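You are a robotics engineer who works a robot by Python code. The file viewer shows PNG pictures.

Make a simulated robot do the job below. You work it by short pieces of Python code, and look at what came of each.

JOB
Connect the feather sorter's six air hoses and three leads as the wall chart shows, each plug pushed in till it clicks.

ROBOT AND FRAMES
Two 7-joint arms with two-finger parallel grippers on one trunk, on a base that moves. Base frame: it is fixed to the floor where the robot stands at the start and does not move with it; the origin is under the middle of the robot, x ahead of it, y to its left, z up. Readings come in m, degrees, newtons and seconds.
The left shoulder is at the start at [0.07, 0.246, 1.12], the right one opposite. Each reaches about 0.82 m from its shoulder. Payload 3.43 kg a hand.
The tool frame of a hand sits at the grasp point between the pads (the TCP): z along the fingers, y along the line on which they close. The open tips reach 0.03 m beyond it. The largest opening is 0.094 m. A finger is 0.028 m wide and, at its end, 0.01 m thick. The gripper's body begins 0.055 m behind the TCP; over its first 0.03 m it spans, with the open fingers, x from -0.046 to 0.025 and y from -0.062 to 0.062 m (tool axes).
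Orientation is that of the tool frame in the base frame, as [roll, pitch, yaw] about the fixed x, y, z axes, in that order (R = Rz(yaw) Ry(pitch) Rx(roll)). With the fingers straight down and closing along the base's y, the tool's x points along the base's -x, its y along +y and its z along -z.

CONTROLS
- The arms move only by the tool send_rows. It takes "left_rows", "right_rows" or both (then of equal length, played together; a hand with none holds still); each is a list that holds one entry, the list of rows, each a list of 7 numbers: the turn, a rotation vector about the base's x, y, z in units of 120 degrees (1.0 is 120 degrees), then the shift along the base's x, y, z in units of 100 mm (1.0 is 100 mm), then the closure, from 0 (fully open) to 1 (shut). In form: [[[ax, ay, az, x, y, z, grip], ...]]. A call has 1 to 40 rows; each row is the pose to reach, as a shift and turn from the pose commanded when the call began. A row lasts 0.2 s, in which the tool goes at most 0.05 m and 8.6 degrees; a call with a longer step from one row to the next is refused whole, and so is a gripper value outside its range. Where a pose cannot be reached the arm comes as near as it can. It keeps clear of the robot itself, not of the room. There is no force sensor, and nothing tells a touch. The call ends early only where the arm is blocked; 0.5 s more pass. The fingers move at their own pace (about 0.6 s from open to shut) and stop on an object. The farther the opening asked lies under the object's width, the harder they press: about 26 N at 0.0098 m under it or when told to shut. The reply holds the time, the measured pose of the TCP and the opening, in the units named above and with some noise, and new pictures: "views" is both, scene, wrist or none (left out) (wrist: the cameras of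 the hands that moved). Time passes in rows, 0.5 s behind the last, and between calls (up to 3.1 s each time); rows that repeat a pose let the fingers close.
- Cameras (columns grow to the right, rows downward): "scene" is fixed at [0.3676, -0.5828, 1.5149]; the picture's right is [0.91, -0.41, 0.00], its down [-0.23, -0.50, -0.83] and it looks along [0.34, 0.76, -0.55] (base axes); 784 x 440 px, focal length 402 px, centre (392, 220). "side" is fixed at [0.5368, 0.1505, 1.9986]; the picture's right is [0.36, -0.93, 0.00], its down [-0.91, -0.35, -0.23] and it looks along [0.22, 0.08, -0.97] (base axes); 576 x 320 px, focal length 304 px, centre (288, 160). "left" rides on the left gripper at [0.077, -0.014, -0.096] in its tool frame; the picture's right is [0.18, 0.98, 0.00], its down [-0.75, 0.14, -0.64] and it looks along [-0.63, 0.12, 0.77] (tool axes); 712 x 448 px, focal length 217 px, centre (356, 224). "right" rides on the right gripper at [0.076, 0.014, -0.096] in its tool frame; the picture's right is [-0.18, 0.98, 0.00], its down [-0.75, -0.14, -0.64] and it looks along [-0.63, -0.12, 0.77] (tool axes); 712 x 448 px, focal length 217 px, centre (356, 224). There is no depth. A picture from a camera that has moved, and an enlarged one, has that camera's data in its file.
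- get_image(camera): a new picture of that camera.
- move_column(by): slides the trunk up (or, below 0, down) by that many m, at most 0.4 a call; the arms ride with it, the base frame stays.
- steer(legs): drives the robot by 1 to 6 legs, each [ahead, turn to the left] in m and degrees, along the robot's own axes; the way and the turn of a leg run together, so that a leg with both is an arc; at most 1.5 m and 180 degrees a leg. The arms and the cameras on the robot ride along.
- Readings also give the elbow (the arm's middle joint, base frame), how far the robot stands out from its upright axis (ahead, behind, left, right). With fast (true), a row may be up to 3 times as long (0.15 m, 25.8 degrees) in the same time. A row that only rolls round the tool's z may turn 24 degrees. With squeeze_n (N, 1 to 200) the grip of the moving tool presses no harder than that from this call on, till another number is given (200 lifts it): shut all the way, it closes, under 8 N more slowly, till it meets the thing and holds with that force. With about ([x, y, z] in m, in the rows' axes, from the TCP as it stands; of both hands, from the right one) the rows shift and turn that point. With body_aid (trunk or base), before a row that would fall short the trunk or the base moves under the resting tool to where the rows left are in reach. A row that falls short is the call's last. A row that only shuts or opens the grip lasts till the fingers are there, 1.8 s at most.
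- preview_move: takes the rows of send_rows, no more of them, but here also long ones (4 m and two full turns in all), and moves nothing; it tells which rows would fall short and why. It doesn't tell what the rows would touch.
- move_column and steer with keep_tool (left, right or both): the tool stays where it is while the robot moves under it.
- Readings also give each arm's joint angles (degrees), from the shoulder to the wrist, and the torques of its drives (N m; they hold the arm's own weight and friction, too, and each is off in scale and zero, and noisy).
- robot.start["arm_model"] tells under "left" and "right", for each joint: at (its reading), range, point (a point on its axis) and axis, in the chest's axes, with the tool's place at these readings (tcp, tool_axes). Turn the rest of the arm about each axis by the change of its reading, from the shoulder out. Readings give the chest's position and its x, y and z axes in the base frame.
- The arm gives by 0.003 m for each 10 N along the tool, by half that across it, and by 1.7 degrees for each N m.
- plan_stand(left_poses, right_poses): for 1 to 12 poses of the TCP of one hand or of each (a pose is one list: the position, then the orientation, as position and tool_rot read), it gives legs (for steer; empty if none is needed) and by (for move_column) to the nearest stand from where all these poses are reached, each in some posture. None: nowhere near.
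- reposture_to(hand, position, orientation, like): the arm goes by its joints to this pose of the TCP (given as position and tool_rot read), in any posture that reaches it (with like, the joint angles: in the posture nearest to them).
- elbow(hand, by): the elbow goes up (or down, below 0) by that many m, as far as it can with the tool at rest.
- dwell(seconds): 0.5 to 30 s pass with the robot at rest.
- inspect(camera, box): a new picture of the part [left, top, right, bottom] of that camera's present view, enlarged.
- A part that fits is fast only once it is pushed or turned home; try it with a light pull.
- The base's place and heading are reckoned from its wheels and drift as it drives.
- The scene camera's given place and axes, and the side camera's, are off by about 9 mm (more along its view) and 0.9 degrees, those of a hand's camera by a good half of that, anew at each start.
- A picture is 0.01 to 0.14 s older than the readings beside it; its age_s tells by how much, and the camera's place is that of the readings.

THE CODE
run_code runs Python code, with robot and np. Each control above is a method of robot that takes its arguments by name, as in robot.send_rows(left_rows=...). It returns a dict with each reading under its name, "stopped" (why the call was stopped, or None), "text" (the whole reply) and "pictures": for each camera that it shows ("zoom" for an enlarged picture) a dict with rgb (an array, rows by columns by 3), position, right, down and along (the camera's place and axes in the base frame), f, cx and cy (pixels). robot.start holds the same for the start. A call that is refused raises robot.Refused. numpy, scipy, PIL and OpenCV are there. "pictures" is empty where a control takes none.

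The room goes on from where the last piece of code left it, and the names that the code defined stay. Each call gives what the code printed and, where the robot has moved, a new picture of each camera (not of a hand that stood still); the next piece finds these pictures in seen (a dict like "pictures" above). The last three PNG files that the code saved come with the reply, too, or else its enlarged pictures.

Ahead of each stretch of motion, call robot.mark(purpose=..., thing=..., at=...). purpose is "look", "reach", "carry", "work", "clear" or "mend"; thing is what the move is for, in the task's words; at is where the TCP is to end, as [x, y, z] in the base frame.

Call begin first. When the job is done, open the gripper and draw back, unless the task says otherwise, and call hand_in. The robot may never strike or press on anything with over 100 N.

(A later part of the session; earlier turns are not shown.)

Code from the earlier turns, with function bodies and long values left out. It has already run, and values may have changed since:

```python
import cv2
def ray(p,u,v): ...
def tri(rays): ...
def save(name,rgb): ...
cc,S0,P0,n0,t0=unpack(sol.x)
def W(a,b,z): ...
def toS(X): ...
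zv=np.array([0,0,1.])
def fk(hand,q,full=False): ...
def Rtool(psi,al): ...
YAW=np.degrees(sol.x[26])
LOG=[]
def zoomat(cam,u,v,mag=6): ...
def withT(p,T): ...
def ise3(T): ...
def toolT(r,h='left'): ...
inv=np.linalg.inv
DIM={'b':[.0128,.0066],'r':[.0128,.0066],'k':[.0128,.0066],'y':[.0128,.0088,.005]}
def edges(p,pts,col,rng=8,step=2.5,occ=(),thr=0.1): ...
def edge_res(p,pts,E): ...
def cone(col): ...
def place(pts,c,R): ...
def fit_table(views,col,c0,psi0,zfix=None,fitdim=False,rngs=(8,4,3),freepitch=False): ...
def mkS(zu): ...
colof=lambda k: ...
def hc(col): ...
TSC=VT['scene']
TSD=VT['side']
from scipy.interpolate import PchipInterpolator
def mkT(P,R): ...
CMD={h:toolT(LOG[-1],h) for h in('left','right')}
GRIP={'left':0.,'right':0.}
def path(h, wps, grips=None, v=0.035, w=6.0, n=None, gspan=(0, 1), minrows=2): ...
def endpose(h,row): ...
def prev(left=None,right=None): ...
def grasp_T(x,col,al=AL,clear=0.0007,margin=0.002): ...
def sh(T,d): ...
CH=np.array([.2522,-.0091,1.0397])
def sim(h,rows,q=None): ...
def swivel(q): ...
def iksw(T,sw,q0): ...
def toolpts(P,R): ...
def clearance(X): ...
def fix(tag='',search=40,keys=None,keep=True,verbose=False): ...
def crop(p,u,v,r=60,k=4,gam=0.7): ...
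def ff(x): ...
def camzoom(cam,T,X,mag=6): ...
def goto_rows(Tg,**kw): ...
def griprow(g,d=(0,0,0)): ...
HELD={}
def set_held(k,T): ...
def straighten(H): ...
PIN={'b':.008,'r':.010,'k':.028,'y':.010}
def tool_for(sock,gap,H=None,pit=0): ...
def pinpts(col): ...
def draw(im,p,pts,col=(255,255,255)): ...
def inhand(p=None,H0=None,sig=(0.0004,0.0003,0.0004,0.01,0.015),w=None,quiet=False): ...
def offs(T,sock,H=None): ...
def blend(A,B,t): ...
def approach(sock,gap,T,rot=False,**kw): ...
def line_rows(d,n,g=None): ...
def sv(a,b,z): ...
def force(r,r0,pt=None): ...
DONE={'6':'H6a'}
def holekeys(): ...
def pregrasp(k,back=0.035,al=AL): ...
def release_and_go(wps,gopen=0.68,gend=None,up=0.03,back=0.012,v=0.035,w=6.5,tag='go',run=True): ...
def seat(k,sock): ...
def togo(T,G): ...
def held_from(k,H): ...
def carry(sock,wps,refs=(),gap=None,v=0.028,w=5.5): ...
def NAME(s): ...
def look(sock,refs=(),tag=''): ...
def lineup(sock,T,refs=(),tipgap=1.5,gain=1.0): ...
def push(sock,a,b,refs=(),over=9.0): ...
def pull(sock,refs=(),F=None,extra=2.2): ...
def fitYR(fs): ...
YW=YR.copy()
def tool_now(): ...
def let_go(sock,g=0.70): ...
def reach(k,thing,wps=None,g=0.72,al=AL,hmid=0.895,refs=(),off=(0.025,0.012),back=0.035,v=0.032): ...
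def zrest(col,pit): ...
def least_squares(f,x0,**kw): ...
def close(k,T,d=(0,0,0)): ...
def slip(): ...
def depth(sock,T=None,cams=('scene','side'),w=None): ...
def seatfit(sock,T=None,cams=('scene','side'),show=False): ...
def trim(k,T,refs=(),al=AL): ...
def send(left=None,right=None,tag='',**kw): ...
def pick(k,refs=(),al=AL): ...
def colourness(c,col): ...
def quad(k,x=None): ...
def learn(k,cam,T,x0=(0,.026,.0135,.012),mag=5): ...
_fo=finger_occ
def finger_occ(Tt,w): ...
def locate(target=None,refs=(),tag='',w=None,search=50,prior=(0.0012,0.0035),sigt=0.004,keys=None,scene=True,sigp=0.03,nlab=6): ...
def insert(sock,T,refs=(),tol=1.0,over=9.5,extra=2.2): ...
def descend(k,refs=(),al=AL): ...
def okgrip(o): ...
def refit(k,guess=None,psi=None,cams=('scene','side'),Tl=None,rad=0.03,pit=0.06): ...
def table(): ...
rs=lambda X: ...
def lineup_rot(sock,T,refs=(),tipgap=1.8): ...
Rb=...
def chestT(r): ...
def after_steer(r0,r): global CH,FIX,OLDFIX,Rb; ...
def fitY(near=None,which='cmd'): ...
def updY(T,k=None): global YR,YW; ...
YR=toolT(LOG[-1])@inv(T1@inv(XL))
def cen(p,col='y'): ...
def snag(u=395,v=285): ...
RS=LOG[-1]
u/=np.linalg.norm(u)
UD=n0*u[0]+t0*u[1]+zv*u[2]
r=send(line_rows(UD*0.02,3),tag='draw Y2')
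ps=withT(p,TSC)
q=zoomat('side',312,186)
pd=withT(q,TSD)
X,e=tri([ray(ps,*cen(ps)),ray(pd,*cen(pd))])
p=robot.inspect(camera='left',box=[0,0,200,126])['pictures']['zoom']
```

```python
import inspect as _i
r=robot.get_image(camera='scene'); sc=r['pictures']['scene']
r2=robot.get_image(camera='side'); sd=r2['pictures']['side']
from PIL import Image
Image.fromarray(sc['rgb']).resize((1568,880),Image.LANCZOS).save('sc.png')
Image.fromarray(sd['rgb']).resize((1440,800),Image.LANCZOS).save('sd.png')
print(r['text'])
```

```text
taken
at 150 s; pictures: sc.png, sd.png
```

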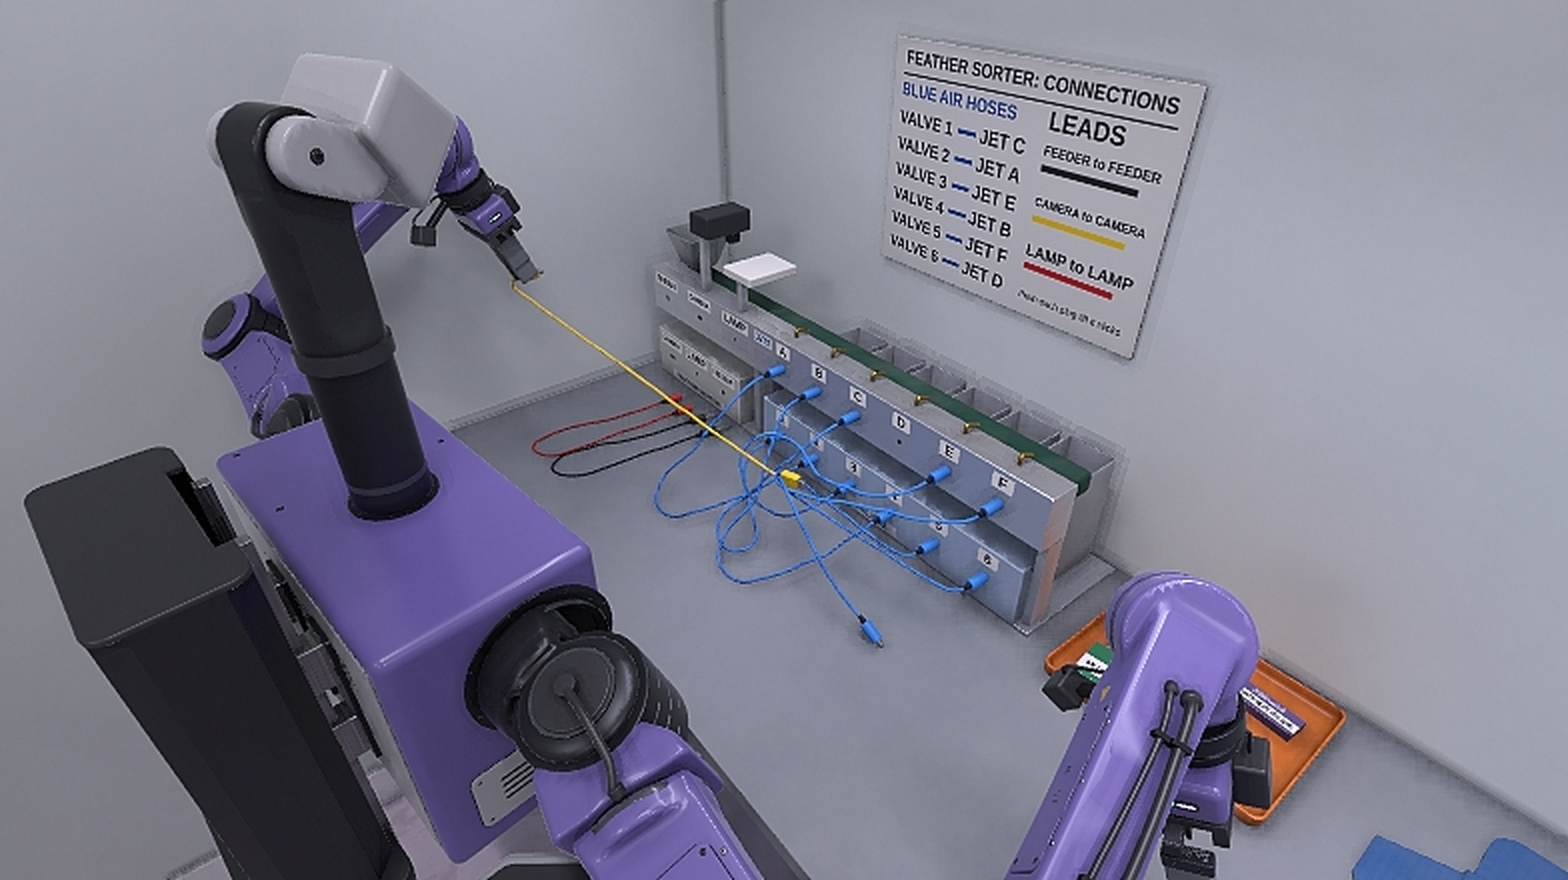

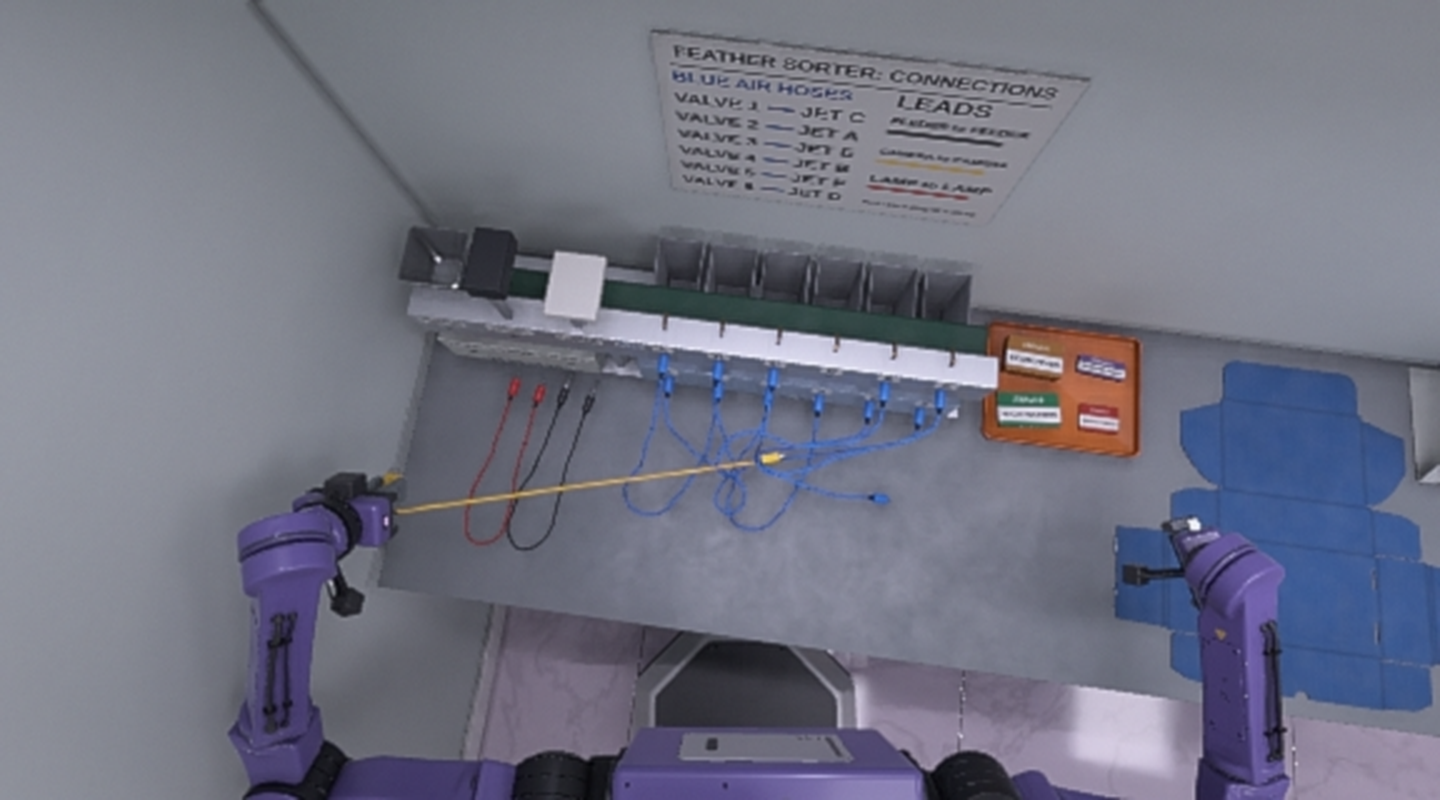

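```python
p=robot.inspect(camera='scene',box=[350,195,470,275])['pictures']['zoom'];save('t1',cv2.resize(p['rgb'],None,fx=2,fy=2,interpolation=cv2.INTER_CUBIC))
q=robot.inspect(camera='side',box=[275,155,380,215])['pictures']['zoom'];save('t2',cv2.resize(q['rgb'],None,fx=2.5,fy=2.5,interpolation=cv2.INTER_CUBIC))
p=robot.inspect(camera='scene',box=[320,180,520,330])['pictures']['zoom'];save('t3',cv2.resize(p['rgb'],None,fx=2,fy=2,interpolation=cv2.INTER_CUBIC))
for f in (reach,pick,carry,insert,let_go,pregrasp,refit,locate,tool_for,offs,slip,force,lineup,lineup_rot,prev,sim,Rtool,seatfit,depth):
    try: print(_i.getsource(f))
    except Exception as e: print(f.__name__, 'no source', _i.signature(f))
```

```text
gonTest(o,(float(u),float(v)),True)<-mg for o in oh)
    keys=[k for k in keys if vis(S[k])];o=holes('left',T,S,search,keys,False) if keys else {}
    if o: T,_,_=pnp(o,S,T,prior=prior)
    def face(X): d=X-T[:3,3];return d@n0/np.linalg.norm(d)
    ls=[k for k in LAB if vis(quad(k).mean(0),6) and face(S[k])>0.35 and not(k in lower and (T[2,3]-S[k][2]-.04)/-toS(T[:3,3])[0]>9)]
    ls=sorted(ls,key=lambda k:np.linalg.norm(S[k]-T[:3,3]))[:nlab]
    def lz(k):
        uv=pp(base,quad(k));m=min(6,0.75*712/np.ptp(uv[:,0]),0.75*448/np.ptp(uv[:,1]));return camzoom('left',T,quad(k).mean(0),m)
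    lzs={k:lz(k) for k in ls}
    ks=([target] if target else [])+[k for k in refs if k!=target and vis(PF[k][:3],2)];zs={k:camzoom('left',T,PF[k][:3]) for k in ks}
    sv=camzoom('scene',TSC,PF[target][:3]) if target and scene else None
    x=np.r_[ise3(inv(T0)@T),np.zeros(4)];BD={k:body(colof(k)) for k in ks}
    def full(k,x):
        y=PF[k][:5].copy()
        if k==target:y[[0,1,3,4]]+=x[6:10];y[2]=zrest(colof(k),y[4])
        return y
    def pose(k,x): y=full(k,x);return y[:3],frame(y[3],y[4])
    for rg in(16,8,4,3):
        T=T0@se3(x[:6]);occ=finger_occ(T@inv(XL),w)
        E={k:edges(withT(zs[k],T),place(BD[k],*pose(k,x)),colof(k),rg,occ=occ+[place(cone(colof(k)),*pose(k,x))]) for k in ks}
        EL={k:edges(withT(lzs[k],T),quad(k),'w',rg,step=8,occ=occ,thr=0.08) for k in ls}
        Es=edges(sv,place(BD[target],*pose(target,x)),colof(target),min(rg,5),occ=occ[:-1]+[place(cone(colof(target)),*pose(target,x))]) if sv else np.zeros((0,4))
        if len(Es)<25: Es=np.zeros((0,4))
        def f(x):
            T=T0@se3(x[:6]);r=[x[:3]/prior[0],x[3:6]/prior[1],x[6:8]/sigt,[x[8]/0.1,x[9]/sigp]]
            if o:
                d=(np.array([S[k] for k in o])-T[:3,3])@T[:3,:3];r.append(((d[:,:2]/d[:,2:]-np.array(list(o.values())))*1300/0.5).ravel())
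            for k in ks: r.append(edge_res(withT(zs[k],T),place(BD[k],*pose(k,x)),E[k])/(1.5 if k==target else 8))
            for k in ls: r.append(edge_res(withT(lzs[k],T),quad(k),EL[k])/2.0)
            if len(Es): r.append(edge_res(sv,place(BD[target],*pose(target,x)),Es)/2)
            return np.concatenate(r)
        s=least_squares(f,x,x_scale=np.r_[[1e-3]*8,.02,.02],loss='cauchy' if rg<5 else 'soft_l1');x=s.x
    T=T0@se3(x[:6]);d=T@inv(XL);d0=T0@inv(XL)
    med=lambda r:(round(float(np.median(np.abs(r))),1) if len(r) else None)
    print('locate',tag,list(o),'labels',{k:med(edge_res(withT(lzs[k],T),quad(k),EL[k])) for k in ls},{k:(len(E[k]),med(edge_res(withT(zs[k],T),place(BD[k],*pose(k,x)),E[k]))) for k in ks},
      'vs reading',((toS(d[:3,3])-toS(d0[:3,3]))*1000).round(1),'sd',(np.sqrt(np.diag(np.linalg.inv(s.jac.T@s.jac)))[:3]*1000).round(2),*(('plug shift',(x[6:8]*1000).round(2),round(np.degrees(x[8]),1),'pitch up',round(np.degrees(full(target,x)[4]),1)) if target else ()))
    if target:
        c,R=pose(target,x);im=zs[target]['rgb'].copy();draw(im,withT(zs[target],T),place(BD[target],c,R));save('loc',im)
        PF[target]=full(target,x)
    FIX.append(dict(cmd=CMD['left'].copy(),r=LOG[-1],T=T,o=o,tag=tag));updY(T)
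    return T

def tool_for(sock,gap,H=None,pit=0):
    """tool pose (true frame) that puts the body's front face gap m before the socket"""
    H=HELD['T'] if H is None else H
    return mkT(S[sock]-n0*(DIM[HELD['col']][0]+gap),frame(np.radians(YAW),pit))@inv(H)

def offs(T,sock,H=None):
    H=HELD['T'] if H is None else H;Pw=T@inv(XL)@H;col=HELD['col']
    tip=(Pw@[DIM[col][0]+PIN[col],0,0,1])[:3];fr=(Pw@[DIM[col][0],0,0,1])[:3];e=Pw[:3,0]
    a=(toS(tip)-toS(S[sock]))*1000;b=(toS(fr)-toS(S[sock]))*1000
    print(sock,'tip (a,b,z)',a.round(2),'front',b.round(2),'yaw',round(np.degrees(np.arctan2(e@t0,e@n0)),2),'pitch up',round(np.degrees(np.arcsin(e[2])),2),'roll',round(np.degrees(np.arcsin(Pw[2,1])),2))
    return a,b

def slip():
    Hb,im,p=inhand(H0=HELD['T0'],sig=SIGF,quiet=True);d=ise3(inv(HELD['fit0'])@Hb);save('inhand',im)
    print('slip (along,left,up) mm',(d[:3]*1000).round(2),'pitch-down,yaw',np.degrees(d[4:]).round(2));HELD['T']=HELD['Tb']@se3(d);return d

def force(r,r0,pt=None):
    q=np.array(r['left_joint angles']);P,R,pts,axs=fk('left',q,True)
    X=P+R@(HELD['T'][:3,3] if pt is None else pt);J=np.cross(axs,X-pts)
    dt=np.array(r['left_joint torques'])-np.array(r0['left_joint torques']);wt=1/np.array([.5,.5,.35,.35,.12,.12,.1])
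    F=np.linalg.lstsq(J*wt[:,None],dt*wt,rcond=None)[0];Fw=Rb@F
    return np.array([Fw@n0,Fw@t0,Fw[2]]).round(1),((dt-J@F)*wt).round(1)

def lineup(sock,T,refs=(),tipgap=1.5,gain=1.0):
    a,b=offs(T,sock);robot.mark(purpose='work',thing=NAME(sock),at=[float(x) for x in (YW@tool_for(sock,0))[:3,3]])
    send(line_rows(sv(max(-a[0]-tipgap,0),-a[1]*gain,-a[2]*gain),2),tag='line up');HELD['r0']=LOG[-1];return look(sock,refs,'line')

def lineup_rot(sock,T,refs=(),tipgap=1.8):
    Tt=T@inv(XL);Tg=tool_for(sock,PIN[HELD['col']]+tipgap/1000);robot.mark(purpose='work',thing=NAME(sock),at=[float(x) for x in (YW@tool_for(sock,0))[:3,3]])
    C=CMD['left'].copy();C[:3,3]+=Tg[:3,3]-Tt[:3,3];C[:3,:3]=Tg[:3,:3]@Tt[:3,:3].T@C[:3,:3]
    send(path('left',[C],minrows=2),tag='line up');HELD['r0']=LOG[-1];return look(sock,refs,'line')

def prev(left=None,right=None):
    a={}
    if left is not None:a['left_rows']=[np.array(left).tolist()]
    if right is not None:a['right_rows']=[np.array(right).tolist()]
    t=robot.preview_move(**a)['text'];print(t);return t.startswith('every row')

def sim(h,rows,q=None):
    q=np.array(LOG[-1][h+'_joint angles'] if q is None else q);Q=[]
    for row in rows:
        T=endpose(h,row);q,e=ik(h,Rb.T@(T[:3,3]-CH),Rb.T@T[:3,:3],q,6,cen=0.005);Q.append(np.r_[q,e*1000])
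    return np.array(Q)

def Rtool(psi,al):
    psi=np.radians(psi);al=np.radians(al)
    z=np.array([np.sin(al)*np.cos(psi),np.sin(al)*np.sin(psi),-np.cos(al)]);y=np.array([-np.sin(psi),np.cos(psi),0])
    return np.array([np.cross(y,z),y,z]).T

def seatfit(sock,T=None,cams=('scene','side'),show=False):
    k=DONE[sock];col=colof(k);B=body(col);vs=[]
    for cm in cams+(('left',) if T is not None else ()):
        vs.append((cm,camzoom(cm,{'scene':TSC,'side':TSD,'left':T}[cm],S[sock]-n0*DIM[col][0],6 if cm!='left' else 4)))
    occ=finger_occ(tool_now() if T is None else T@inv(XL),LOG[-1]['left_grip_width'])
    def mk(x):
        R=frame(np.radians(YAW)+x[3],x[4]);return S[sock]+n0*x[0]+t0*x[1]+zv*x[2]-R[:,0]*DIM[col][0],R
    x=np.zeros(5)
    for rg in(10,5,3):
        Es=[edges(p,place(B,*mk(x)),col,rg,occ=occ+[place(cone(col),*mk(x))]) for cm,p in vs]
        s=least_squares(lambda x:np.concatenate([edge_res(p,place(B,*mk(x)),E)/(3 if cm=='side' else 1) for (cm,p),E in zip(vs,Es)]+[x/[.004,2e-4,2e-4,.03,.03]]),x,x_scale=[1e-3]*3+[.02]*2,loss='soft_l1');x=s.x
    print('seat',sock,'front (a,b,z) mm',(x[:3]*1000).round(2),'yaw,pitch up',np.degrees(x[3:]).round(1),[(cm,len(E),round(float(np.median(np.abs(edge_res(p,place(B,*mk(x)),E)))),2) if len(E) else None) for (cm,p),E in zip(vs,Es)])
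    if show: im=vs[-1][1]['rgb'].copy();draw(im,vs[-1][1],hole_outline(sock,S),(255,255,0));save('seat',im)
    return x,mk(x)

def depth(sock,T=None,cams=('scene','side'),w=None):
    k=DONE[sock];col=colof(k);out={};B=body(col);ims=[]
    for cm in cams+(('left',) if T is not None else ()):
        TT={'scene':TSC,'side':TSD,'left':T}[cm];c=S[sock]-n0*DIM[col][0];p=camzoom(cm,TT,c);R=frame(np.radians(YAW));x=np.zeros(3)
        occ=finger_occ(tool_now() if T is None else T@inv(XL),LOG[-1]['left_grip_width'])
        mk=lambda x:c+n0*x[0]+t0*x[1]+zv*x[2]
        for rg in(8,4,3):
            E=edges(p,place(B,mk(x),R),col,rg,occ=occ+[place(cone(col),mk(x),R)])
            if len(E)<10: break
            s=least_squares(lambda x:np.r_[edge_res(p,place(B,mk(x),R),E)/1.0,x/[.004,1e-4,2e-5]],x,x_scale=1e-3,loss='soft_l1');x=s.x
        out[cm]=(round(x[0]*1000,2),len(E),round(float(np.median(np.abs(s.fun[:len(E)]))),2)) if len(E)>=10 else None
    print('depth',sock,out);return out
at 150 s; pictures: t1.png, t2.png, t3.png
```

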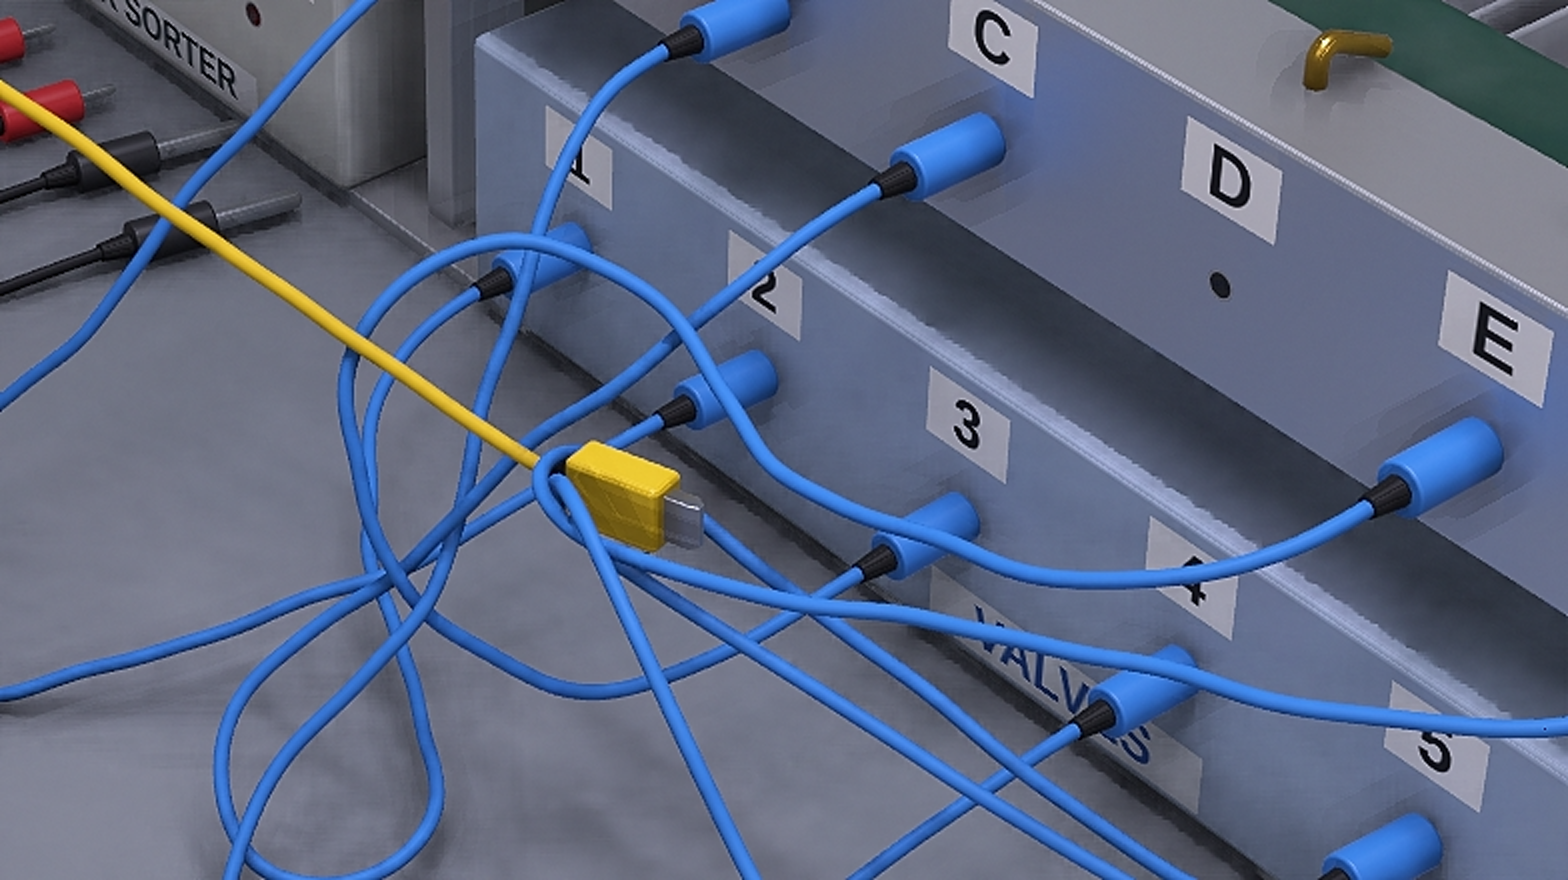

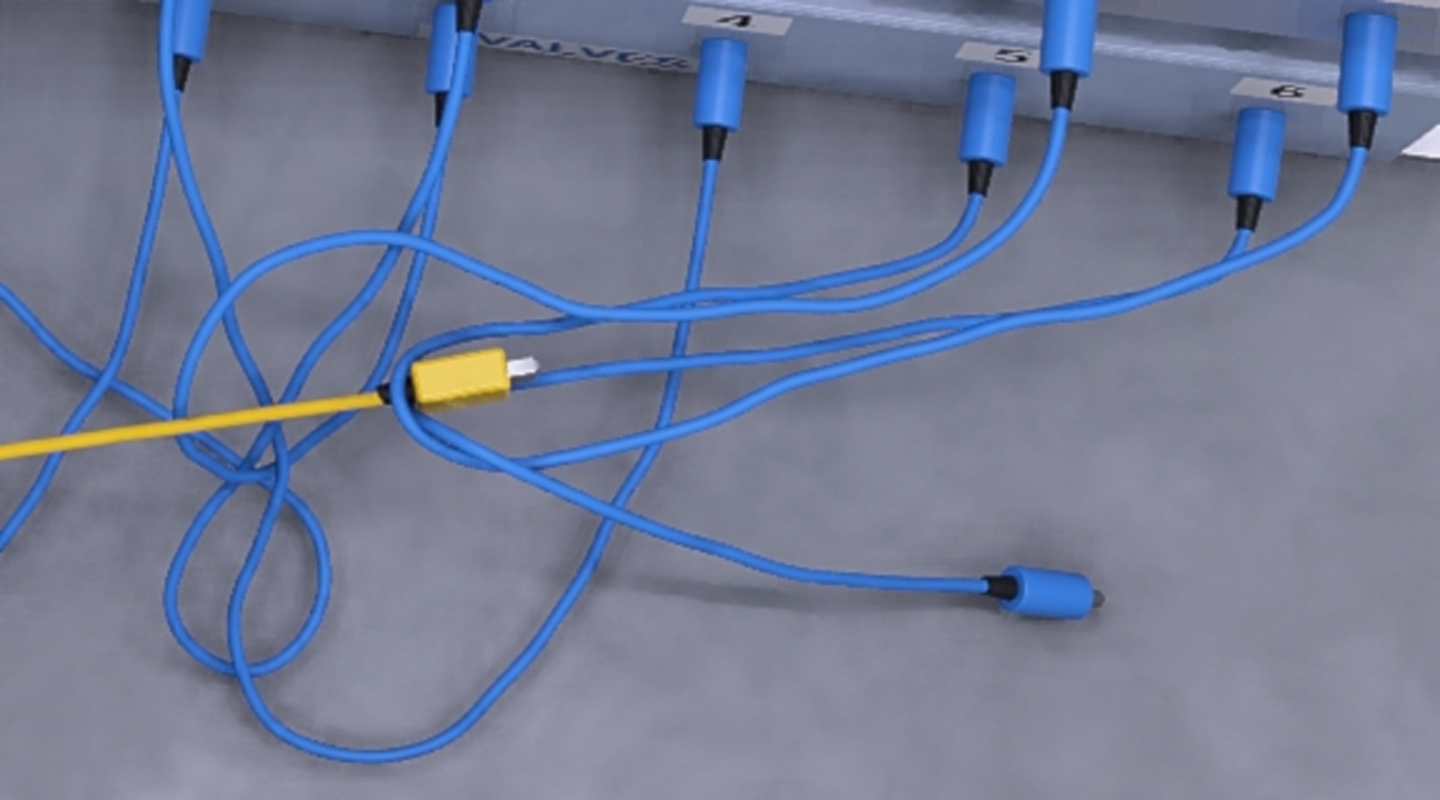

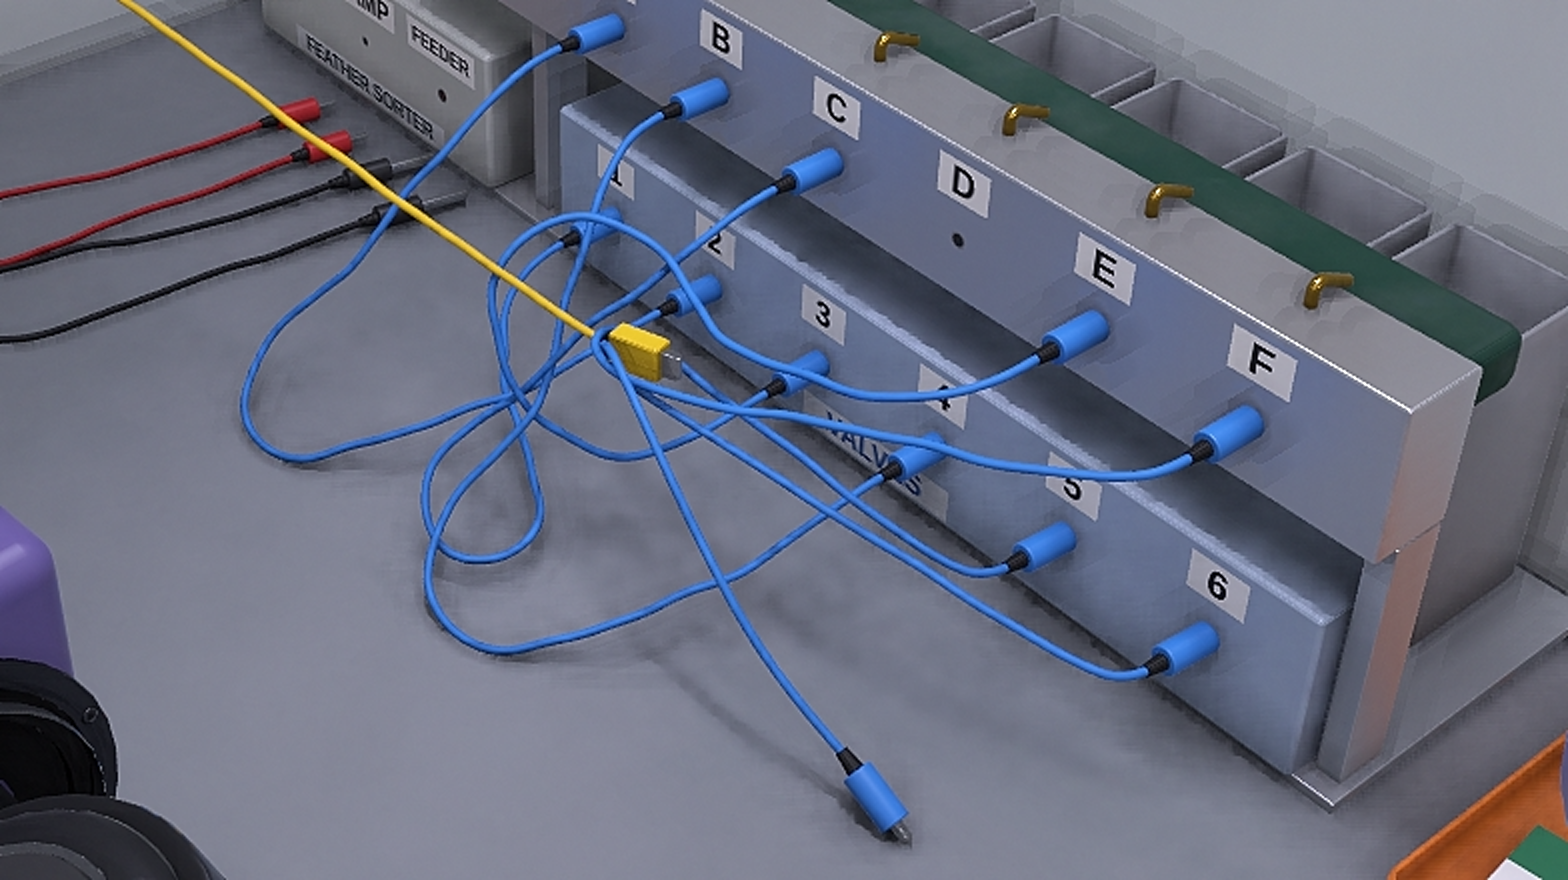

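```python
p1=withT(robot.inspect(camera='scene',box=[350,195,470,275])['pictures']['zoom'],TSC)
q1=withT(robot.inspect(camera='side',box=[275,155,380,215])['pictures']['zoom'],TSD)
print(p1['rgb'].shape,q1['rgb'].shape,list(DONE))
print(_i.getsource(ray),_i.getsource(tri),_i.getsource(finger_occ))
A={'v5':[(705,518),(750,555),(800,590),(850,630),(920,680),(1000,750),(1090,820),(1170,875)],
'F':[(540,470),(545,500),(575,530),(620,555),(700,580),(800,603),(900,615),(1000,635),(1100,660),(1200,680),(1300,708),(1400,720),(1560,728)],
'v6':[(625,572),(700,620),(800,680),(900,745),(1000,808),(1100,875)],
'f6':[(558,482),(580,520),(610,580),(655,680),(700,780),(745,875)],
'E':[(520,240),(620,275),(700,350),(750,440),(800,490),(900,530),(1000,570),(1100,578),(1200,572),(1300,540),(1365,505)]}
B={'v5':[(400,380),(415,352),(460,335),(540,328),(600,312),(680,297),(760,293),(850,275),(930,258),(975,205)],
'F':[(400,400),(415,432),(460,458),(520,466),(600,452),(680,430),(740,408),(790,382),(880,358),(960,335),(1020,320),(1100,308)],
'v6':[(440,392),(520,381),(600,368),(680,362),(780,355),(870,338),(950,323)],
'f6':[(415,420),(460,442),(520,468),(600,505),(700,542),(800,575),(900,582),(985,586)],
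'E':[(230,295),(300,250),(380,238),(450,250),(520,285),(590,312),(680,313),(780,305),(870,303),(950,275),(1020,220),(1060,130)]}
def rays(p,uv):
    uv=np.array(uv,float);d=np.outer((uv[:,0]-p['cx'])/p['f'],p['right'])+np.outer((uv[:,1]-p['cy'])/p['f'],p['down'])+np.array(p['along'])
    return np.array(p['position']),d/np.linalg.norm(d,axis=1)[:,None]
def dens(P,n=400):
    P=np.array(P,float);s=np.r_[0,np.cumsum(np.linalg.norm(np.diff(P,axis=0),axis=1))];return PchipInterpolator(s,P)(np.linspace(0,s[-1],n))
def curve3(pa,A,pb,B):
    oa,da=rays(pa,A);ob,db=rays(pb,dens(B));out=[]
    for d in da:
        n=np.cross(d,db);e=np.abs(n@(ob-oa))/np.linalg.norm(n,axis=1);j=e.argmin()
        M=np.c_[d,-db[j]];t=np.linalg.lstsq(M,ob-oa,rcond=None)[0];out.append(np.r_[oa+d*t[0],e[j]])
    return np.array(out)
STR={}
for k in A:
    c=curve3(p1,np.array(A[k])/2,q1,np.array(B[k])/2.5);STR[k]=c
    print(k);print(np.array([np.r_[toS(x[:3])*1000,x[3]*1000] for x in c]).round(0))
print(DIM,PIN)
```

```text
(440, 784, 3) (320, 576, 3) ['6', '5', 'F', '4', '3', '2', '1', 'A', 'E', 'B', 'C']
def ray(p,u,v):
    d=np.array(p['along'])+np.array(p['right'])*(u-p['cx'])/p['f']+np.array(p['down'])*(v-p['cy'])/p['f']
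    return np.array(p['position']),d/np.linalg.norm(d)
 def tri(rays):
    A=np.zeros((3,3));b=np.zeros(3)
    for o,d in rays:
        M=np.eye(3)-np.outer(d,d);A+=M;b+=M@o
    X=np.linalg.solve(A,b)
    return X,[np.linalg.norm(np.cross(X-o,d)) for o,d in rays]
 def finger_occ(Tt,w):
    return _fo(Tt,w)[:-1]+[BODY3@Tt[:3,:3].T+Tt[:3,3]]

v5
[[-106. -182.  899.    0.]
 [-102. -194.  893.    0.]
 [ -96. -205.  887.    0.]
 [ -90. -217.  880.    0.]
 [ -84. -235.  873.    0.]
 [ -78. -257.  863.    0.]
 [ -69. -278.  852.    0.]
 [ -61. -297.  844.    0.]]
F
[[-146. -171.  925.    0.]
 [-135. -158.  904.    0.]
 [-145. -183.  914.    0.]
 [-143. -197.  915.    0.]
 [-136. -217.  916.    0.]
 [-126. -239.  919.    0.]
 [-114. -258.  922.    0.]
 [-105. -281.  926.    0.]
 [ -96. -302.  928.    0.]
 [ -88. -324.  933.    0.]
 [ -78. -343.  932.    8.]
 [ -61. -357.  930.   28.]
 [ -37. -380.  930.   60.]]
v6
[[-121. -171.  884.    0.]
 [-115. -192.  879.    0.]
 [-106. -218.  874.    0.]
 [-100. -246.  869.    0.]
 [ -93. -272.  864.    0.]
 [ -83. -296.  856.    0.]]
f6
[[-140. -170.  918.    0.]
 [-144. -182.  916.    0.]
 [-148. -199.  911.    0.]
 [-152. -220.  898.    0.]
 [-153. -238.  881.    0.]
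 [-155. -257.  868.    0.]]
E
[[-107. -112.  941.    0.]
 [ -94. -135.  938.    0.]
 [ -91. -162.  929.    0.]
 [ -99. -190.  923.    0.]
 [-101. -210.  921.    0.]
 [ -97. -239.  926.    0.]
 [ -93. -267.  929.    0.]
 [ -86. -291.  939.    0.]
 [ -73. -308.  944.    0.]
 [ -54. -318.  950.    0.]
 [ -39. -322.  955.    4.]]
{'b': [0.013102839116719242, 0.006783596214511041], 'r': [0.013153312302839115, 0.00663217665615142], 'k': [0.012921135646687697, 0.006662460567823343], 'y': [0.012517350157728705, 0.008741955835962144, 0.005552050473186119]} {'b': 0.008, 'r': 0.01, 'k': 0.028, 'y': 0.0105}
at 150 s; pictures: 1240_zoom.png, 1241_zoom.png
```

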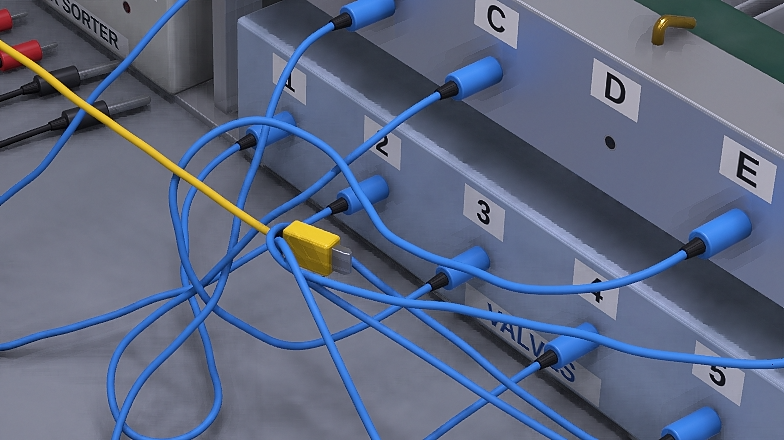

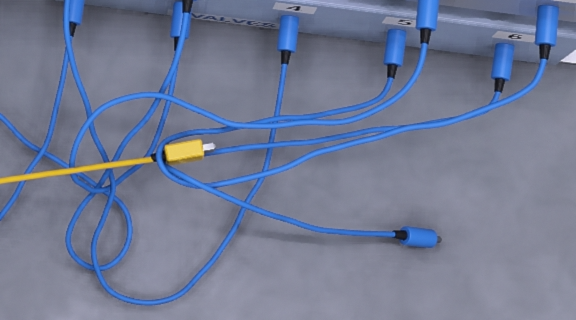

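```python
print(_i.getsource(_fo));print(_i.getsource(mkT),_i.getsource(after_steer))
Tr=inv(YR)@toolT(LOG[-1],'right');print('right now',toS(Tr[:3,3]).round(3),'cmd',toS((inv(YW)@CMD['right'])[:3,3]).round(3),GRIP)
print('YW',ise3(YW).round(4),'YR',ise3(YR).round(4))
Rg=Rtool(YAW-85,0)
G=mkT(W(-0.144,-0.207,0.926),Rg)
w1=mkT(W(-0.20,-0.42,1.04),Rtool(YAW-78,8));w2=mkT(W(-0.146,-0.215,1.0),Rg)
rowsR=path('right',[YR@w1,YR@w2,YR@G],grips=[0.3,0.62,0.62],v=0.04)
print(len(rowsR));prev(right=rowsR);print(sim('right',rowsR)[::3].round(0))
```

```text
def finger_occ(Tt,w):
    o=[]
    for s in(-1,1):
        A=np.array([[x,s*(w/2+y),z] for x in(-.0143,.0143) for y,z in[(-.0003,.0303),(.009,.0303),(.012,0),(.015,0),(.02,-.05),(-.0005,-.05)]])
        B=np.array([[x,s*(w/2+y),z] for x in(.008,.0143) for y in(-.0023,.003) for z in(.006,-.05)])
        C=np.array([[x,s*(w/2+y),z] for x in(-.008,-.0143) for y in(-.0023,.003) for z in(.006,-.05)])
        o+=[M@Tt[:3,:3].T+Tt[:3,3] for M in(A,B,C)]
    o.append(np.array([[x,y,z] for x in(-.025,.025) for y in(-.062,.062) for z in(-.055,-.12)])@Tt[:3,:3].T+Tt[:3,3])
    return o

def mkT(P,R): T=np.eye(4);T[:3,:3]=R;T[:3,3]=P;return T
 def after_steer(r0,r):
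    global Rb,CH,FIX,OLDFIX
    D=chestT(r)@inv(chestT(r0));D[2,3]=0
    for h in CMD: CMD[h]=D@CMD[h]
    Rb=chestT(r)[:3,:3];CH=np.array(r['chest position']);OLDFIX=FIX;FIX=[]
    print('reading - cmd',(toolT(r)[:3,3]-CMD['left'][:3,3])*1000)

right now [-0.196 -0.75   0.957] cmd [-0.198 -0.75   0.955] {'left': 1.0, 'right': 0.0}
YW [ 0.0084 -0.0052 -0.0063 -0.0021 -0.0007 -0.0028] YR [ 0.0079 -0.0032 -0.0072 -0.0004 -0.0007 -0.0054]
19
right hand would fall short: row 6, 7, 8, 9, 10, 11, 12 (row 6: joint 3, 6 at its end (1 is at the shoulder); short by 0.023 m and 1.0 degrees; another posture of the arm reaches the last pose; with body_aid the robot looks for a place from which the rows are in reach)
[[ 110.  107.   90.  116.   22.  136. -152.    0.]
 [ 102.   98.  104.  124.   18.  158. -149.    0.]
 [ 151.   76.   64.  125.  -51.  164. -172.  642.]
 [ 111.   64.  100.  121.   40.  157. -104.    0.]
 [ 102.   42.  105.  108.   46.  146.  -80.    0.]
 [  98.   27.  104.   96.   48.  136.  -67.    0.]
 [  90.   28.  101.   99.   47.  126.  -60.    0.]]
at 150 s; pictures: scene, side
```

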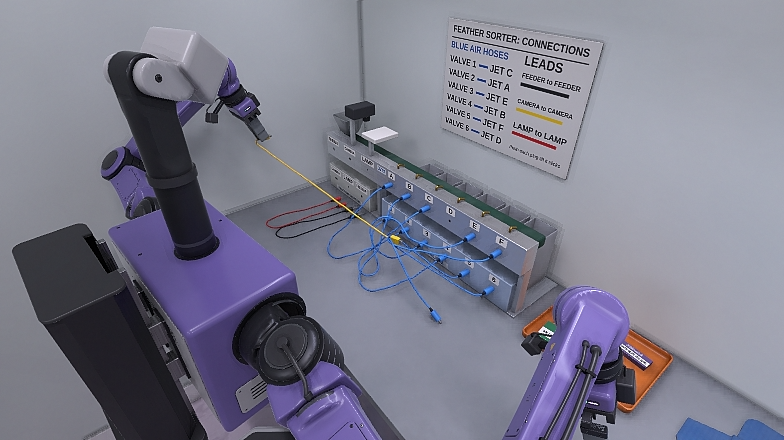

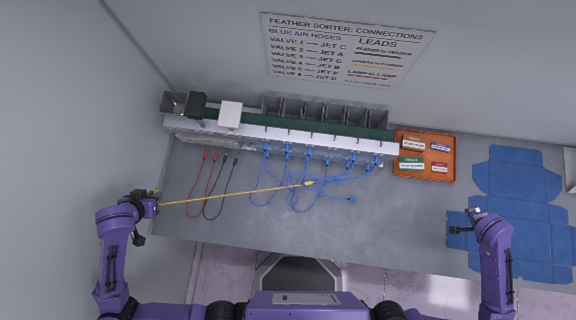

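```python
def Rzx(ta,tb,psi):
    """fingers lean ta deg toward +a, tb toward +b; forward heading psi (sorter frame)"""
    z=n0*np.tan(np.radians(ta))+t0*np.tan(np.radians(tb))-zv;z/=np.linalg.norm(z)
    x=-(n0*np.cos(np.radians(psi))+t0*np.sin(np.radians(psi)));x-=z*(x@z);x/=np.linalg.norm(x)
    return np.array([x,np.cross(z,x),z]).T
def tipT(X,R,d=0.030): return mkT(X-R[:,2]*d,R)
Rg=Rzx(22,0,-85)
HP=W(-0.143,-0.207,0.912)     # between F leg and hose 6
G=tipT(HP,Rg,0.016)
w2=tipT(HP,Rg,0.085)
w1=mkT(W(-0.17,-0.48,1.0),Rzx(28,-8,-76))
rowsR=path('right',[YR@w1,YR@w2,YR@G],grips=[0.3,0.62,0.62],v=0.04)
print(len(rowsR),toS(G[:3,3]),toS(w2[:3,3]));print(robot.preview_move(right_rows=[rowsR.tolist()])['text']);Q=sim('right',rowsR);print(Q[::2].round(0))
for q_ in Q[::3]:
    P_,R_,pts,axs=fk('right',q_[:7],True);print([toS(Rb@x+CH).round(2).tolist() for x in (pts[3],pts[5],P_)])
print([ (j['range']) for j in robot.start['arm_model']['right']['joints']] if 'joints' in robot.start['arm_model']['right'] else robot.start['arm_model']['right'].keys())
```

```text
19 [-0.149  -0.207   0.9268] [-0.1748 -0.207   0.9908]
every row is in reach
[[ 112.  108.   88.  117.   23.  133. -150.    0.]
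 [ 117.  106.   86.  125.   29.  130. -134.    0.]
 [ 121.  102.   84.  132.   34.  126. -117.    0.]
 [ 123.   94.   82.  137.   39.  122.  -98.    0.]
 [ 123.   82.   81.  137.   43.  118.  -80.    0.]
 [ 120.   64.   83.  134.   49.  115.  -61.    0.]
 [ 117.   46.   87.  126.   52.  114.  -48.    0.]
 [ 114.   34.   88.  118.   54.  112.  -41.    0.]
 [ 112.   30.   87.  115.   54.  109.  -38.    0.]
 [ 107.   31.   83.  115.   50.  103.  -35.    0.]]
[[-0.53, -0.75, 1.02], [-0.22, -0.69, 1.13], [-0.19, -0.74, 0.95]]
[[-0.51, -0.75, 1.02], [-0.24, -0.6, 1.15], [-0.18, -0.65, 0.98]]
[[-0.47, -0.75, 1.04], [-0.25, -0.51, 1.16], [-0.17, -0.54, 0.99]]
[[-0.38, -0.71, 1.1], [-0.25, -0.41, 1.16], [-0.16, -0.43, 0.99]]
[[-0.29, -0.62, 1.14], [-0.25, -0.29, 1.16], [-0.17, -0.3, 0.99]]
[[-0.26, -0.55, 1.15], [-0.24, -0.22, 1.16], [-0.17, -0.22, 0.98]]
[[-0.25, -0.55, 1.12], [-0.21, -0.21, 1.1], [-0.14, -0.22, 0.92]]
dict_keys(['at', 'range', 'point', 'axis', 'slides', 'tcp', 'tool_axes'])
at 150 s; pictures: scene, side
```

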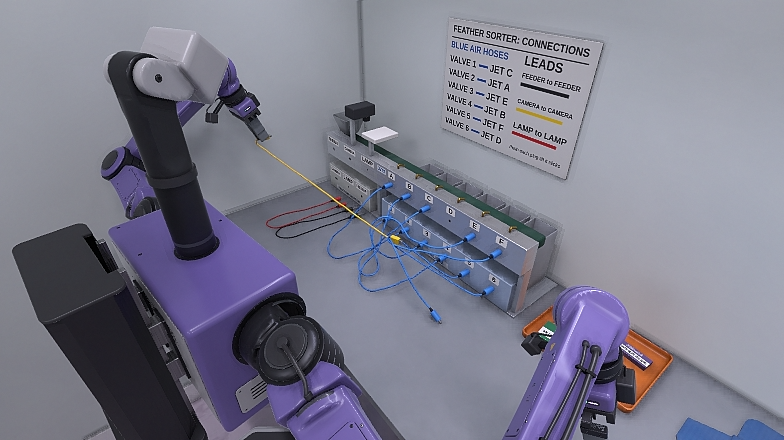

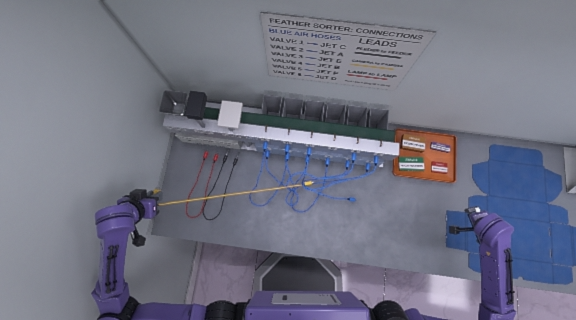

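```python
HP=W(-0.142,-0.211,0.911)
G=tipT(HP,Rg,0.016);PRE=tipT(HP,Rg,0.050);w2=tipT(HP+sv(0,-25,0),Rg,0.095)
rowsR=path('right',[YR@w1,YR@w2,YR@PRE],grips=[0.3,0.62,0.62],v=0.04)
robot.mark(purpose='mend',thing='air hose 5, caught on the yellow lead\'s plug',at=[float(x) for x in (YR@G)[:3,3]])
r=send(right=rowsR,tag='right to hose 5')
pr=robot.inspect(camera='right',box=[200,130,520,330])['pictures']['zoom'];save('t3',cv2.resize(pr['rgb'],None,fx=2,fy=2,interpolation=cv2.INTER_CUBIC))
snag()
```

```text
>> right to hose 5 t 153.8 stopped None err [2.3 0.5 1.3] [-0. -0.  0.] w 0.0359 q [110, 32, 85, 116, 52, 107, -38] elbow b 0.32
at 154 s; pictures: scene, right, side, t3.png, t1.png, t2.png
```

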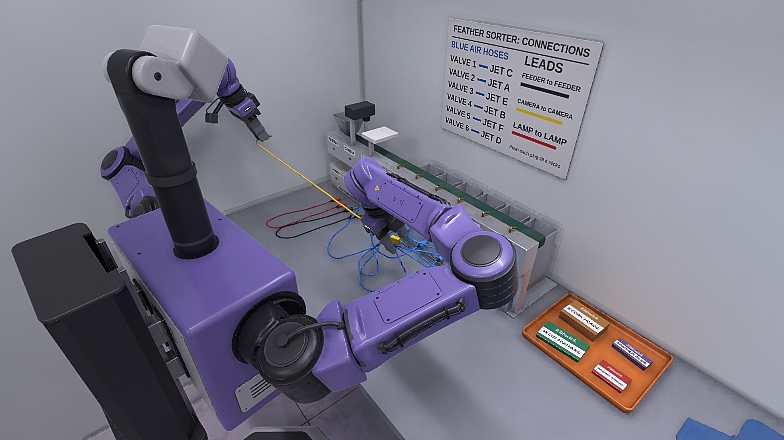

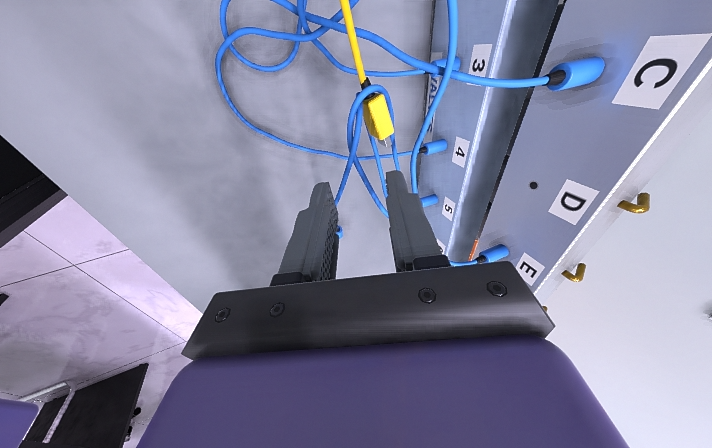

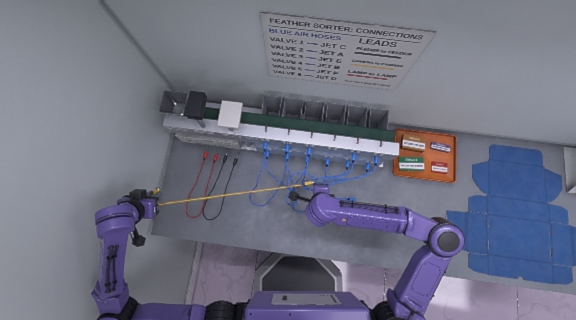

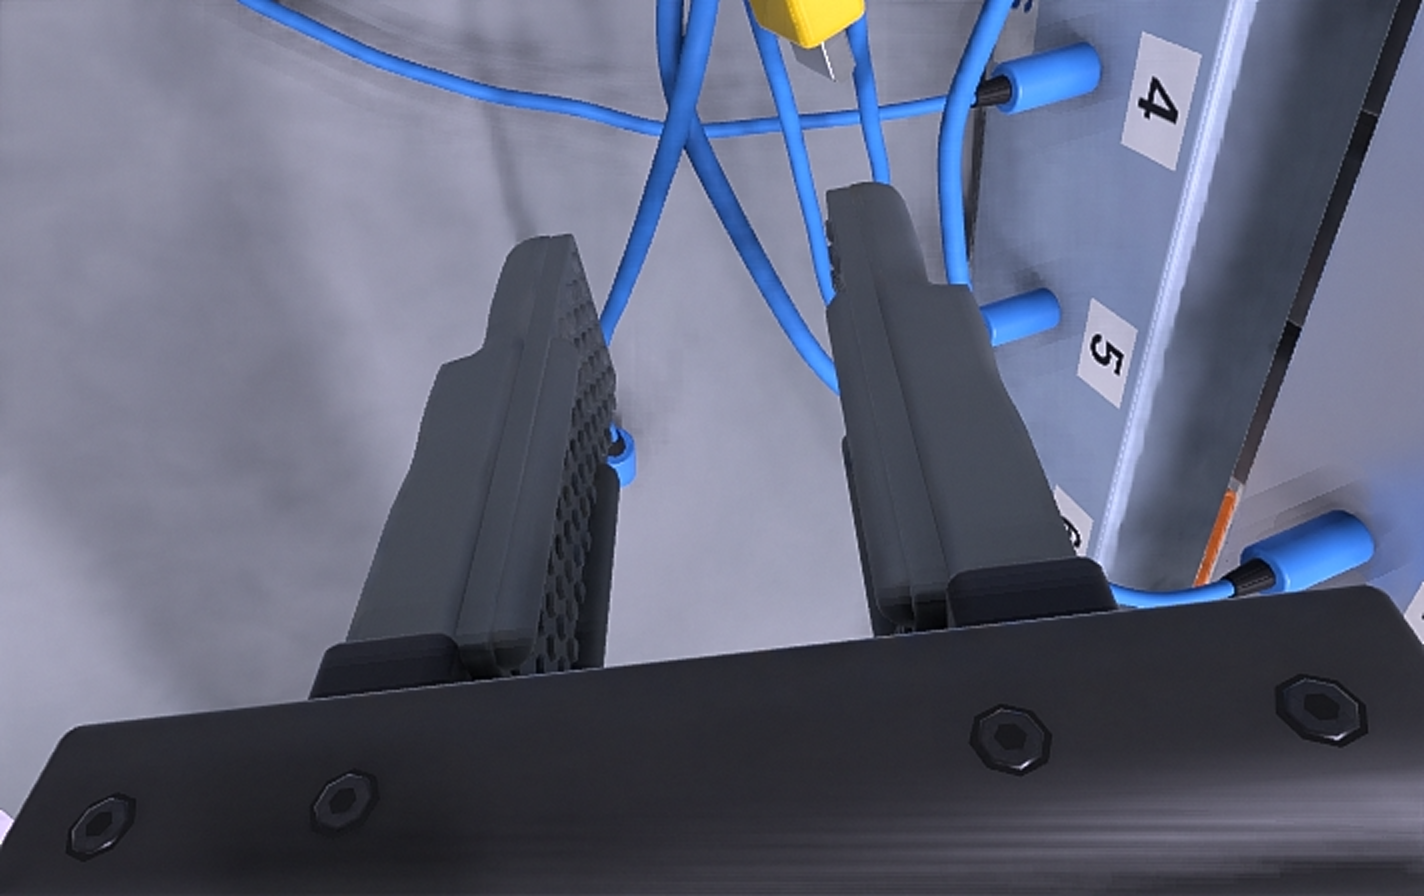

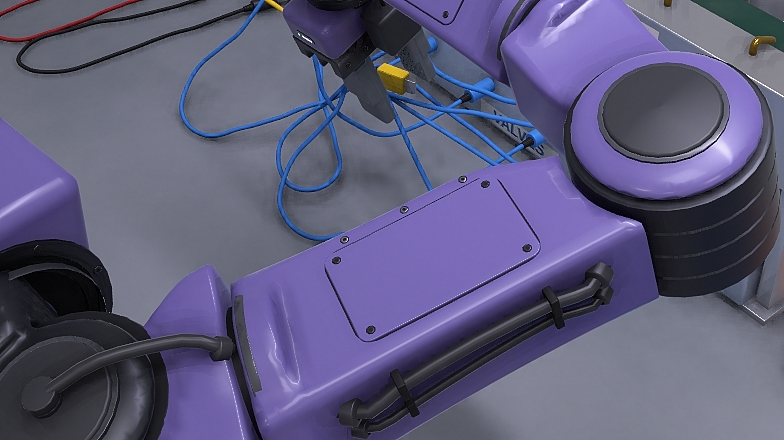

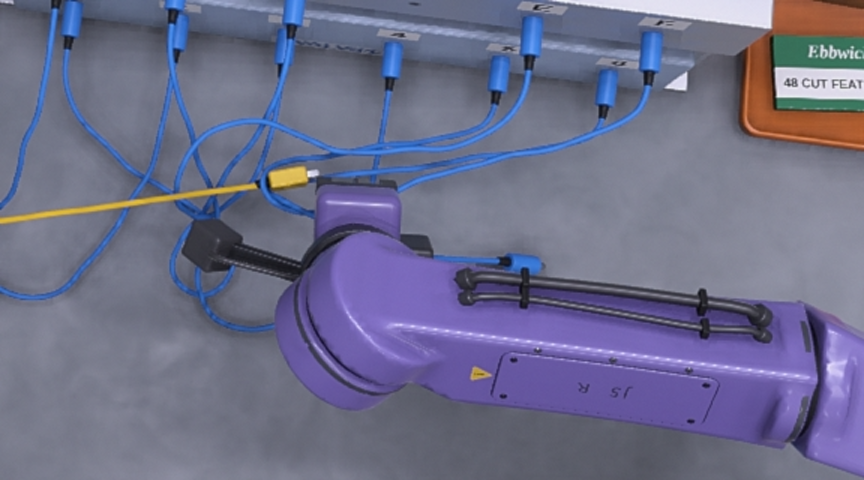

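```python
pr=robot.inspect(camera='right',box=[270,60,470,230])['pictures']['zoom']
Tr=toolT(LOG[-1],'right');im=cv2.resize(pr['rgb'],None,fx=2,fy=2,interpolation=cv2.INTER_CUBIC).copy()
def prj(p,X):
    d=np.atleast_2d(X)-np.array(p['position']);z=d@np.array(p['along']);return np.c_[p['cx']+p['f']*(d@np.array(p['right']))/z,p['cy']+p['f']*(d@np.array(p['down']))/z]
for k,c in zip(STR,[(255,0,0),(255,255,0),(0,255,0),(255,0,255),(255,255,255)]):
    X=STR[k][:,:3]@YR[:3,:3].T+YR[:3,3]
    for u,v in prj(pr,X)*2: cv2.circle(im,(int(u),int(v)),4,c,-1)
    print(k,(((X-Tr[:3,3])@Tr[:3,:3])*1000).round(0)[:7].tolist())
for s in(-1,1):
    X=np.array([[x,s*0.018,z] for x,z in((.014,.03),(-.014,.03),(-.014,.064),(.014,.064))])@Tr[:3,:3].T+Tr[:3,3]
    cv2.polylines(im,[(prj(pr,X)*2).astype(np.int32)],True,(255,128,0),1)
save('t3',im)
```

```text
v5 [[27.0, 29.0, 75.0], [15.0, 29.0, 82.0], [3.0, 31.0, 90.0], [-9.0, 33.0, 99.0], [-27.0, 35.0, 107.0], [-49.0, 35.0, 118.0], [-70.0, 37.0, 133.0]]
F [[40.0, 2.0, 36.0], [53.0, 5.0, 60.0], [29.0, -2.0, 46.0], [14.0, -1.0, 46.0], [-6.0, 4.0, 47.0], [-29.0, 13.0, 49.0], [-49.0, 23.0, 51.0]]
v6 [[39.0, 10.0, 83.0], [19.0, 12.0, 90.0], [-8.0, 16.0, 98.0], [-37.0, 18.0, 105.0], [-63.0, 20.0, 112.0], [-87.0, 24.0, 124.0]]
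f6 [[41.0, 5.0, 44.0], [29.0, 0.0, 45.0], [13.0, -7.0, 48.0], [-7.0, -17.0, 59.0], [-25.0, -26.0, 74.0], [-43.0, -35.0, 86.0]]
E [[95.0, 49.0, 36.0], [72.0, 58.0, 43.0], [45.0, 55.0, 52.0], [18.0, 43.0, 55.0], [-2.0, 39.0, 56.0], [-32.0, 42.0, 54.0], [-60.0, 45.0, 52.0]]
at 154 s; pictures: t3.png
```

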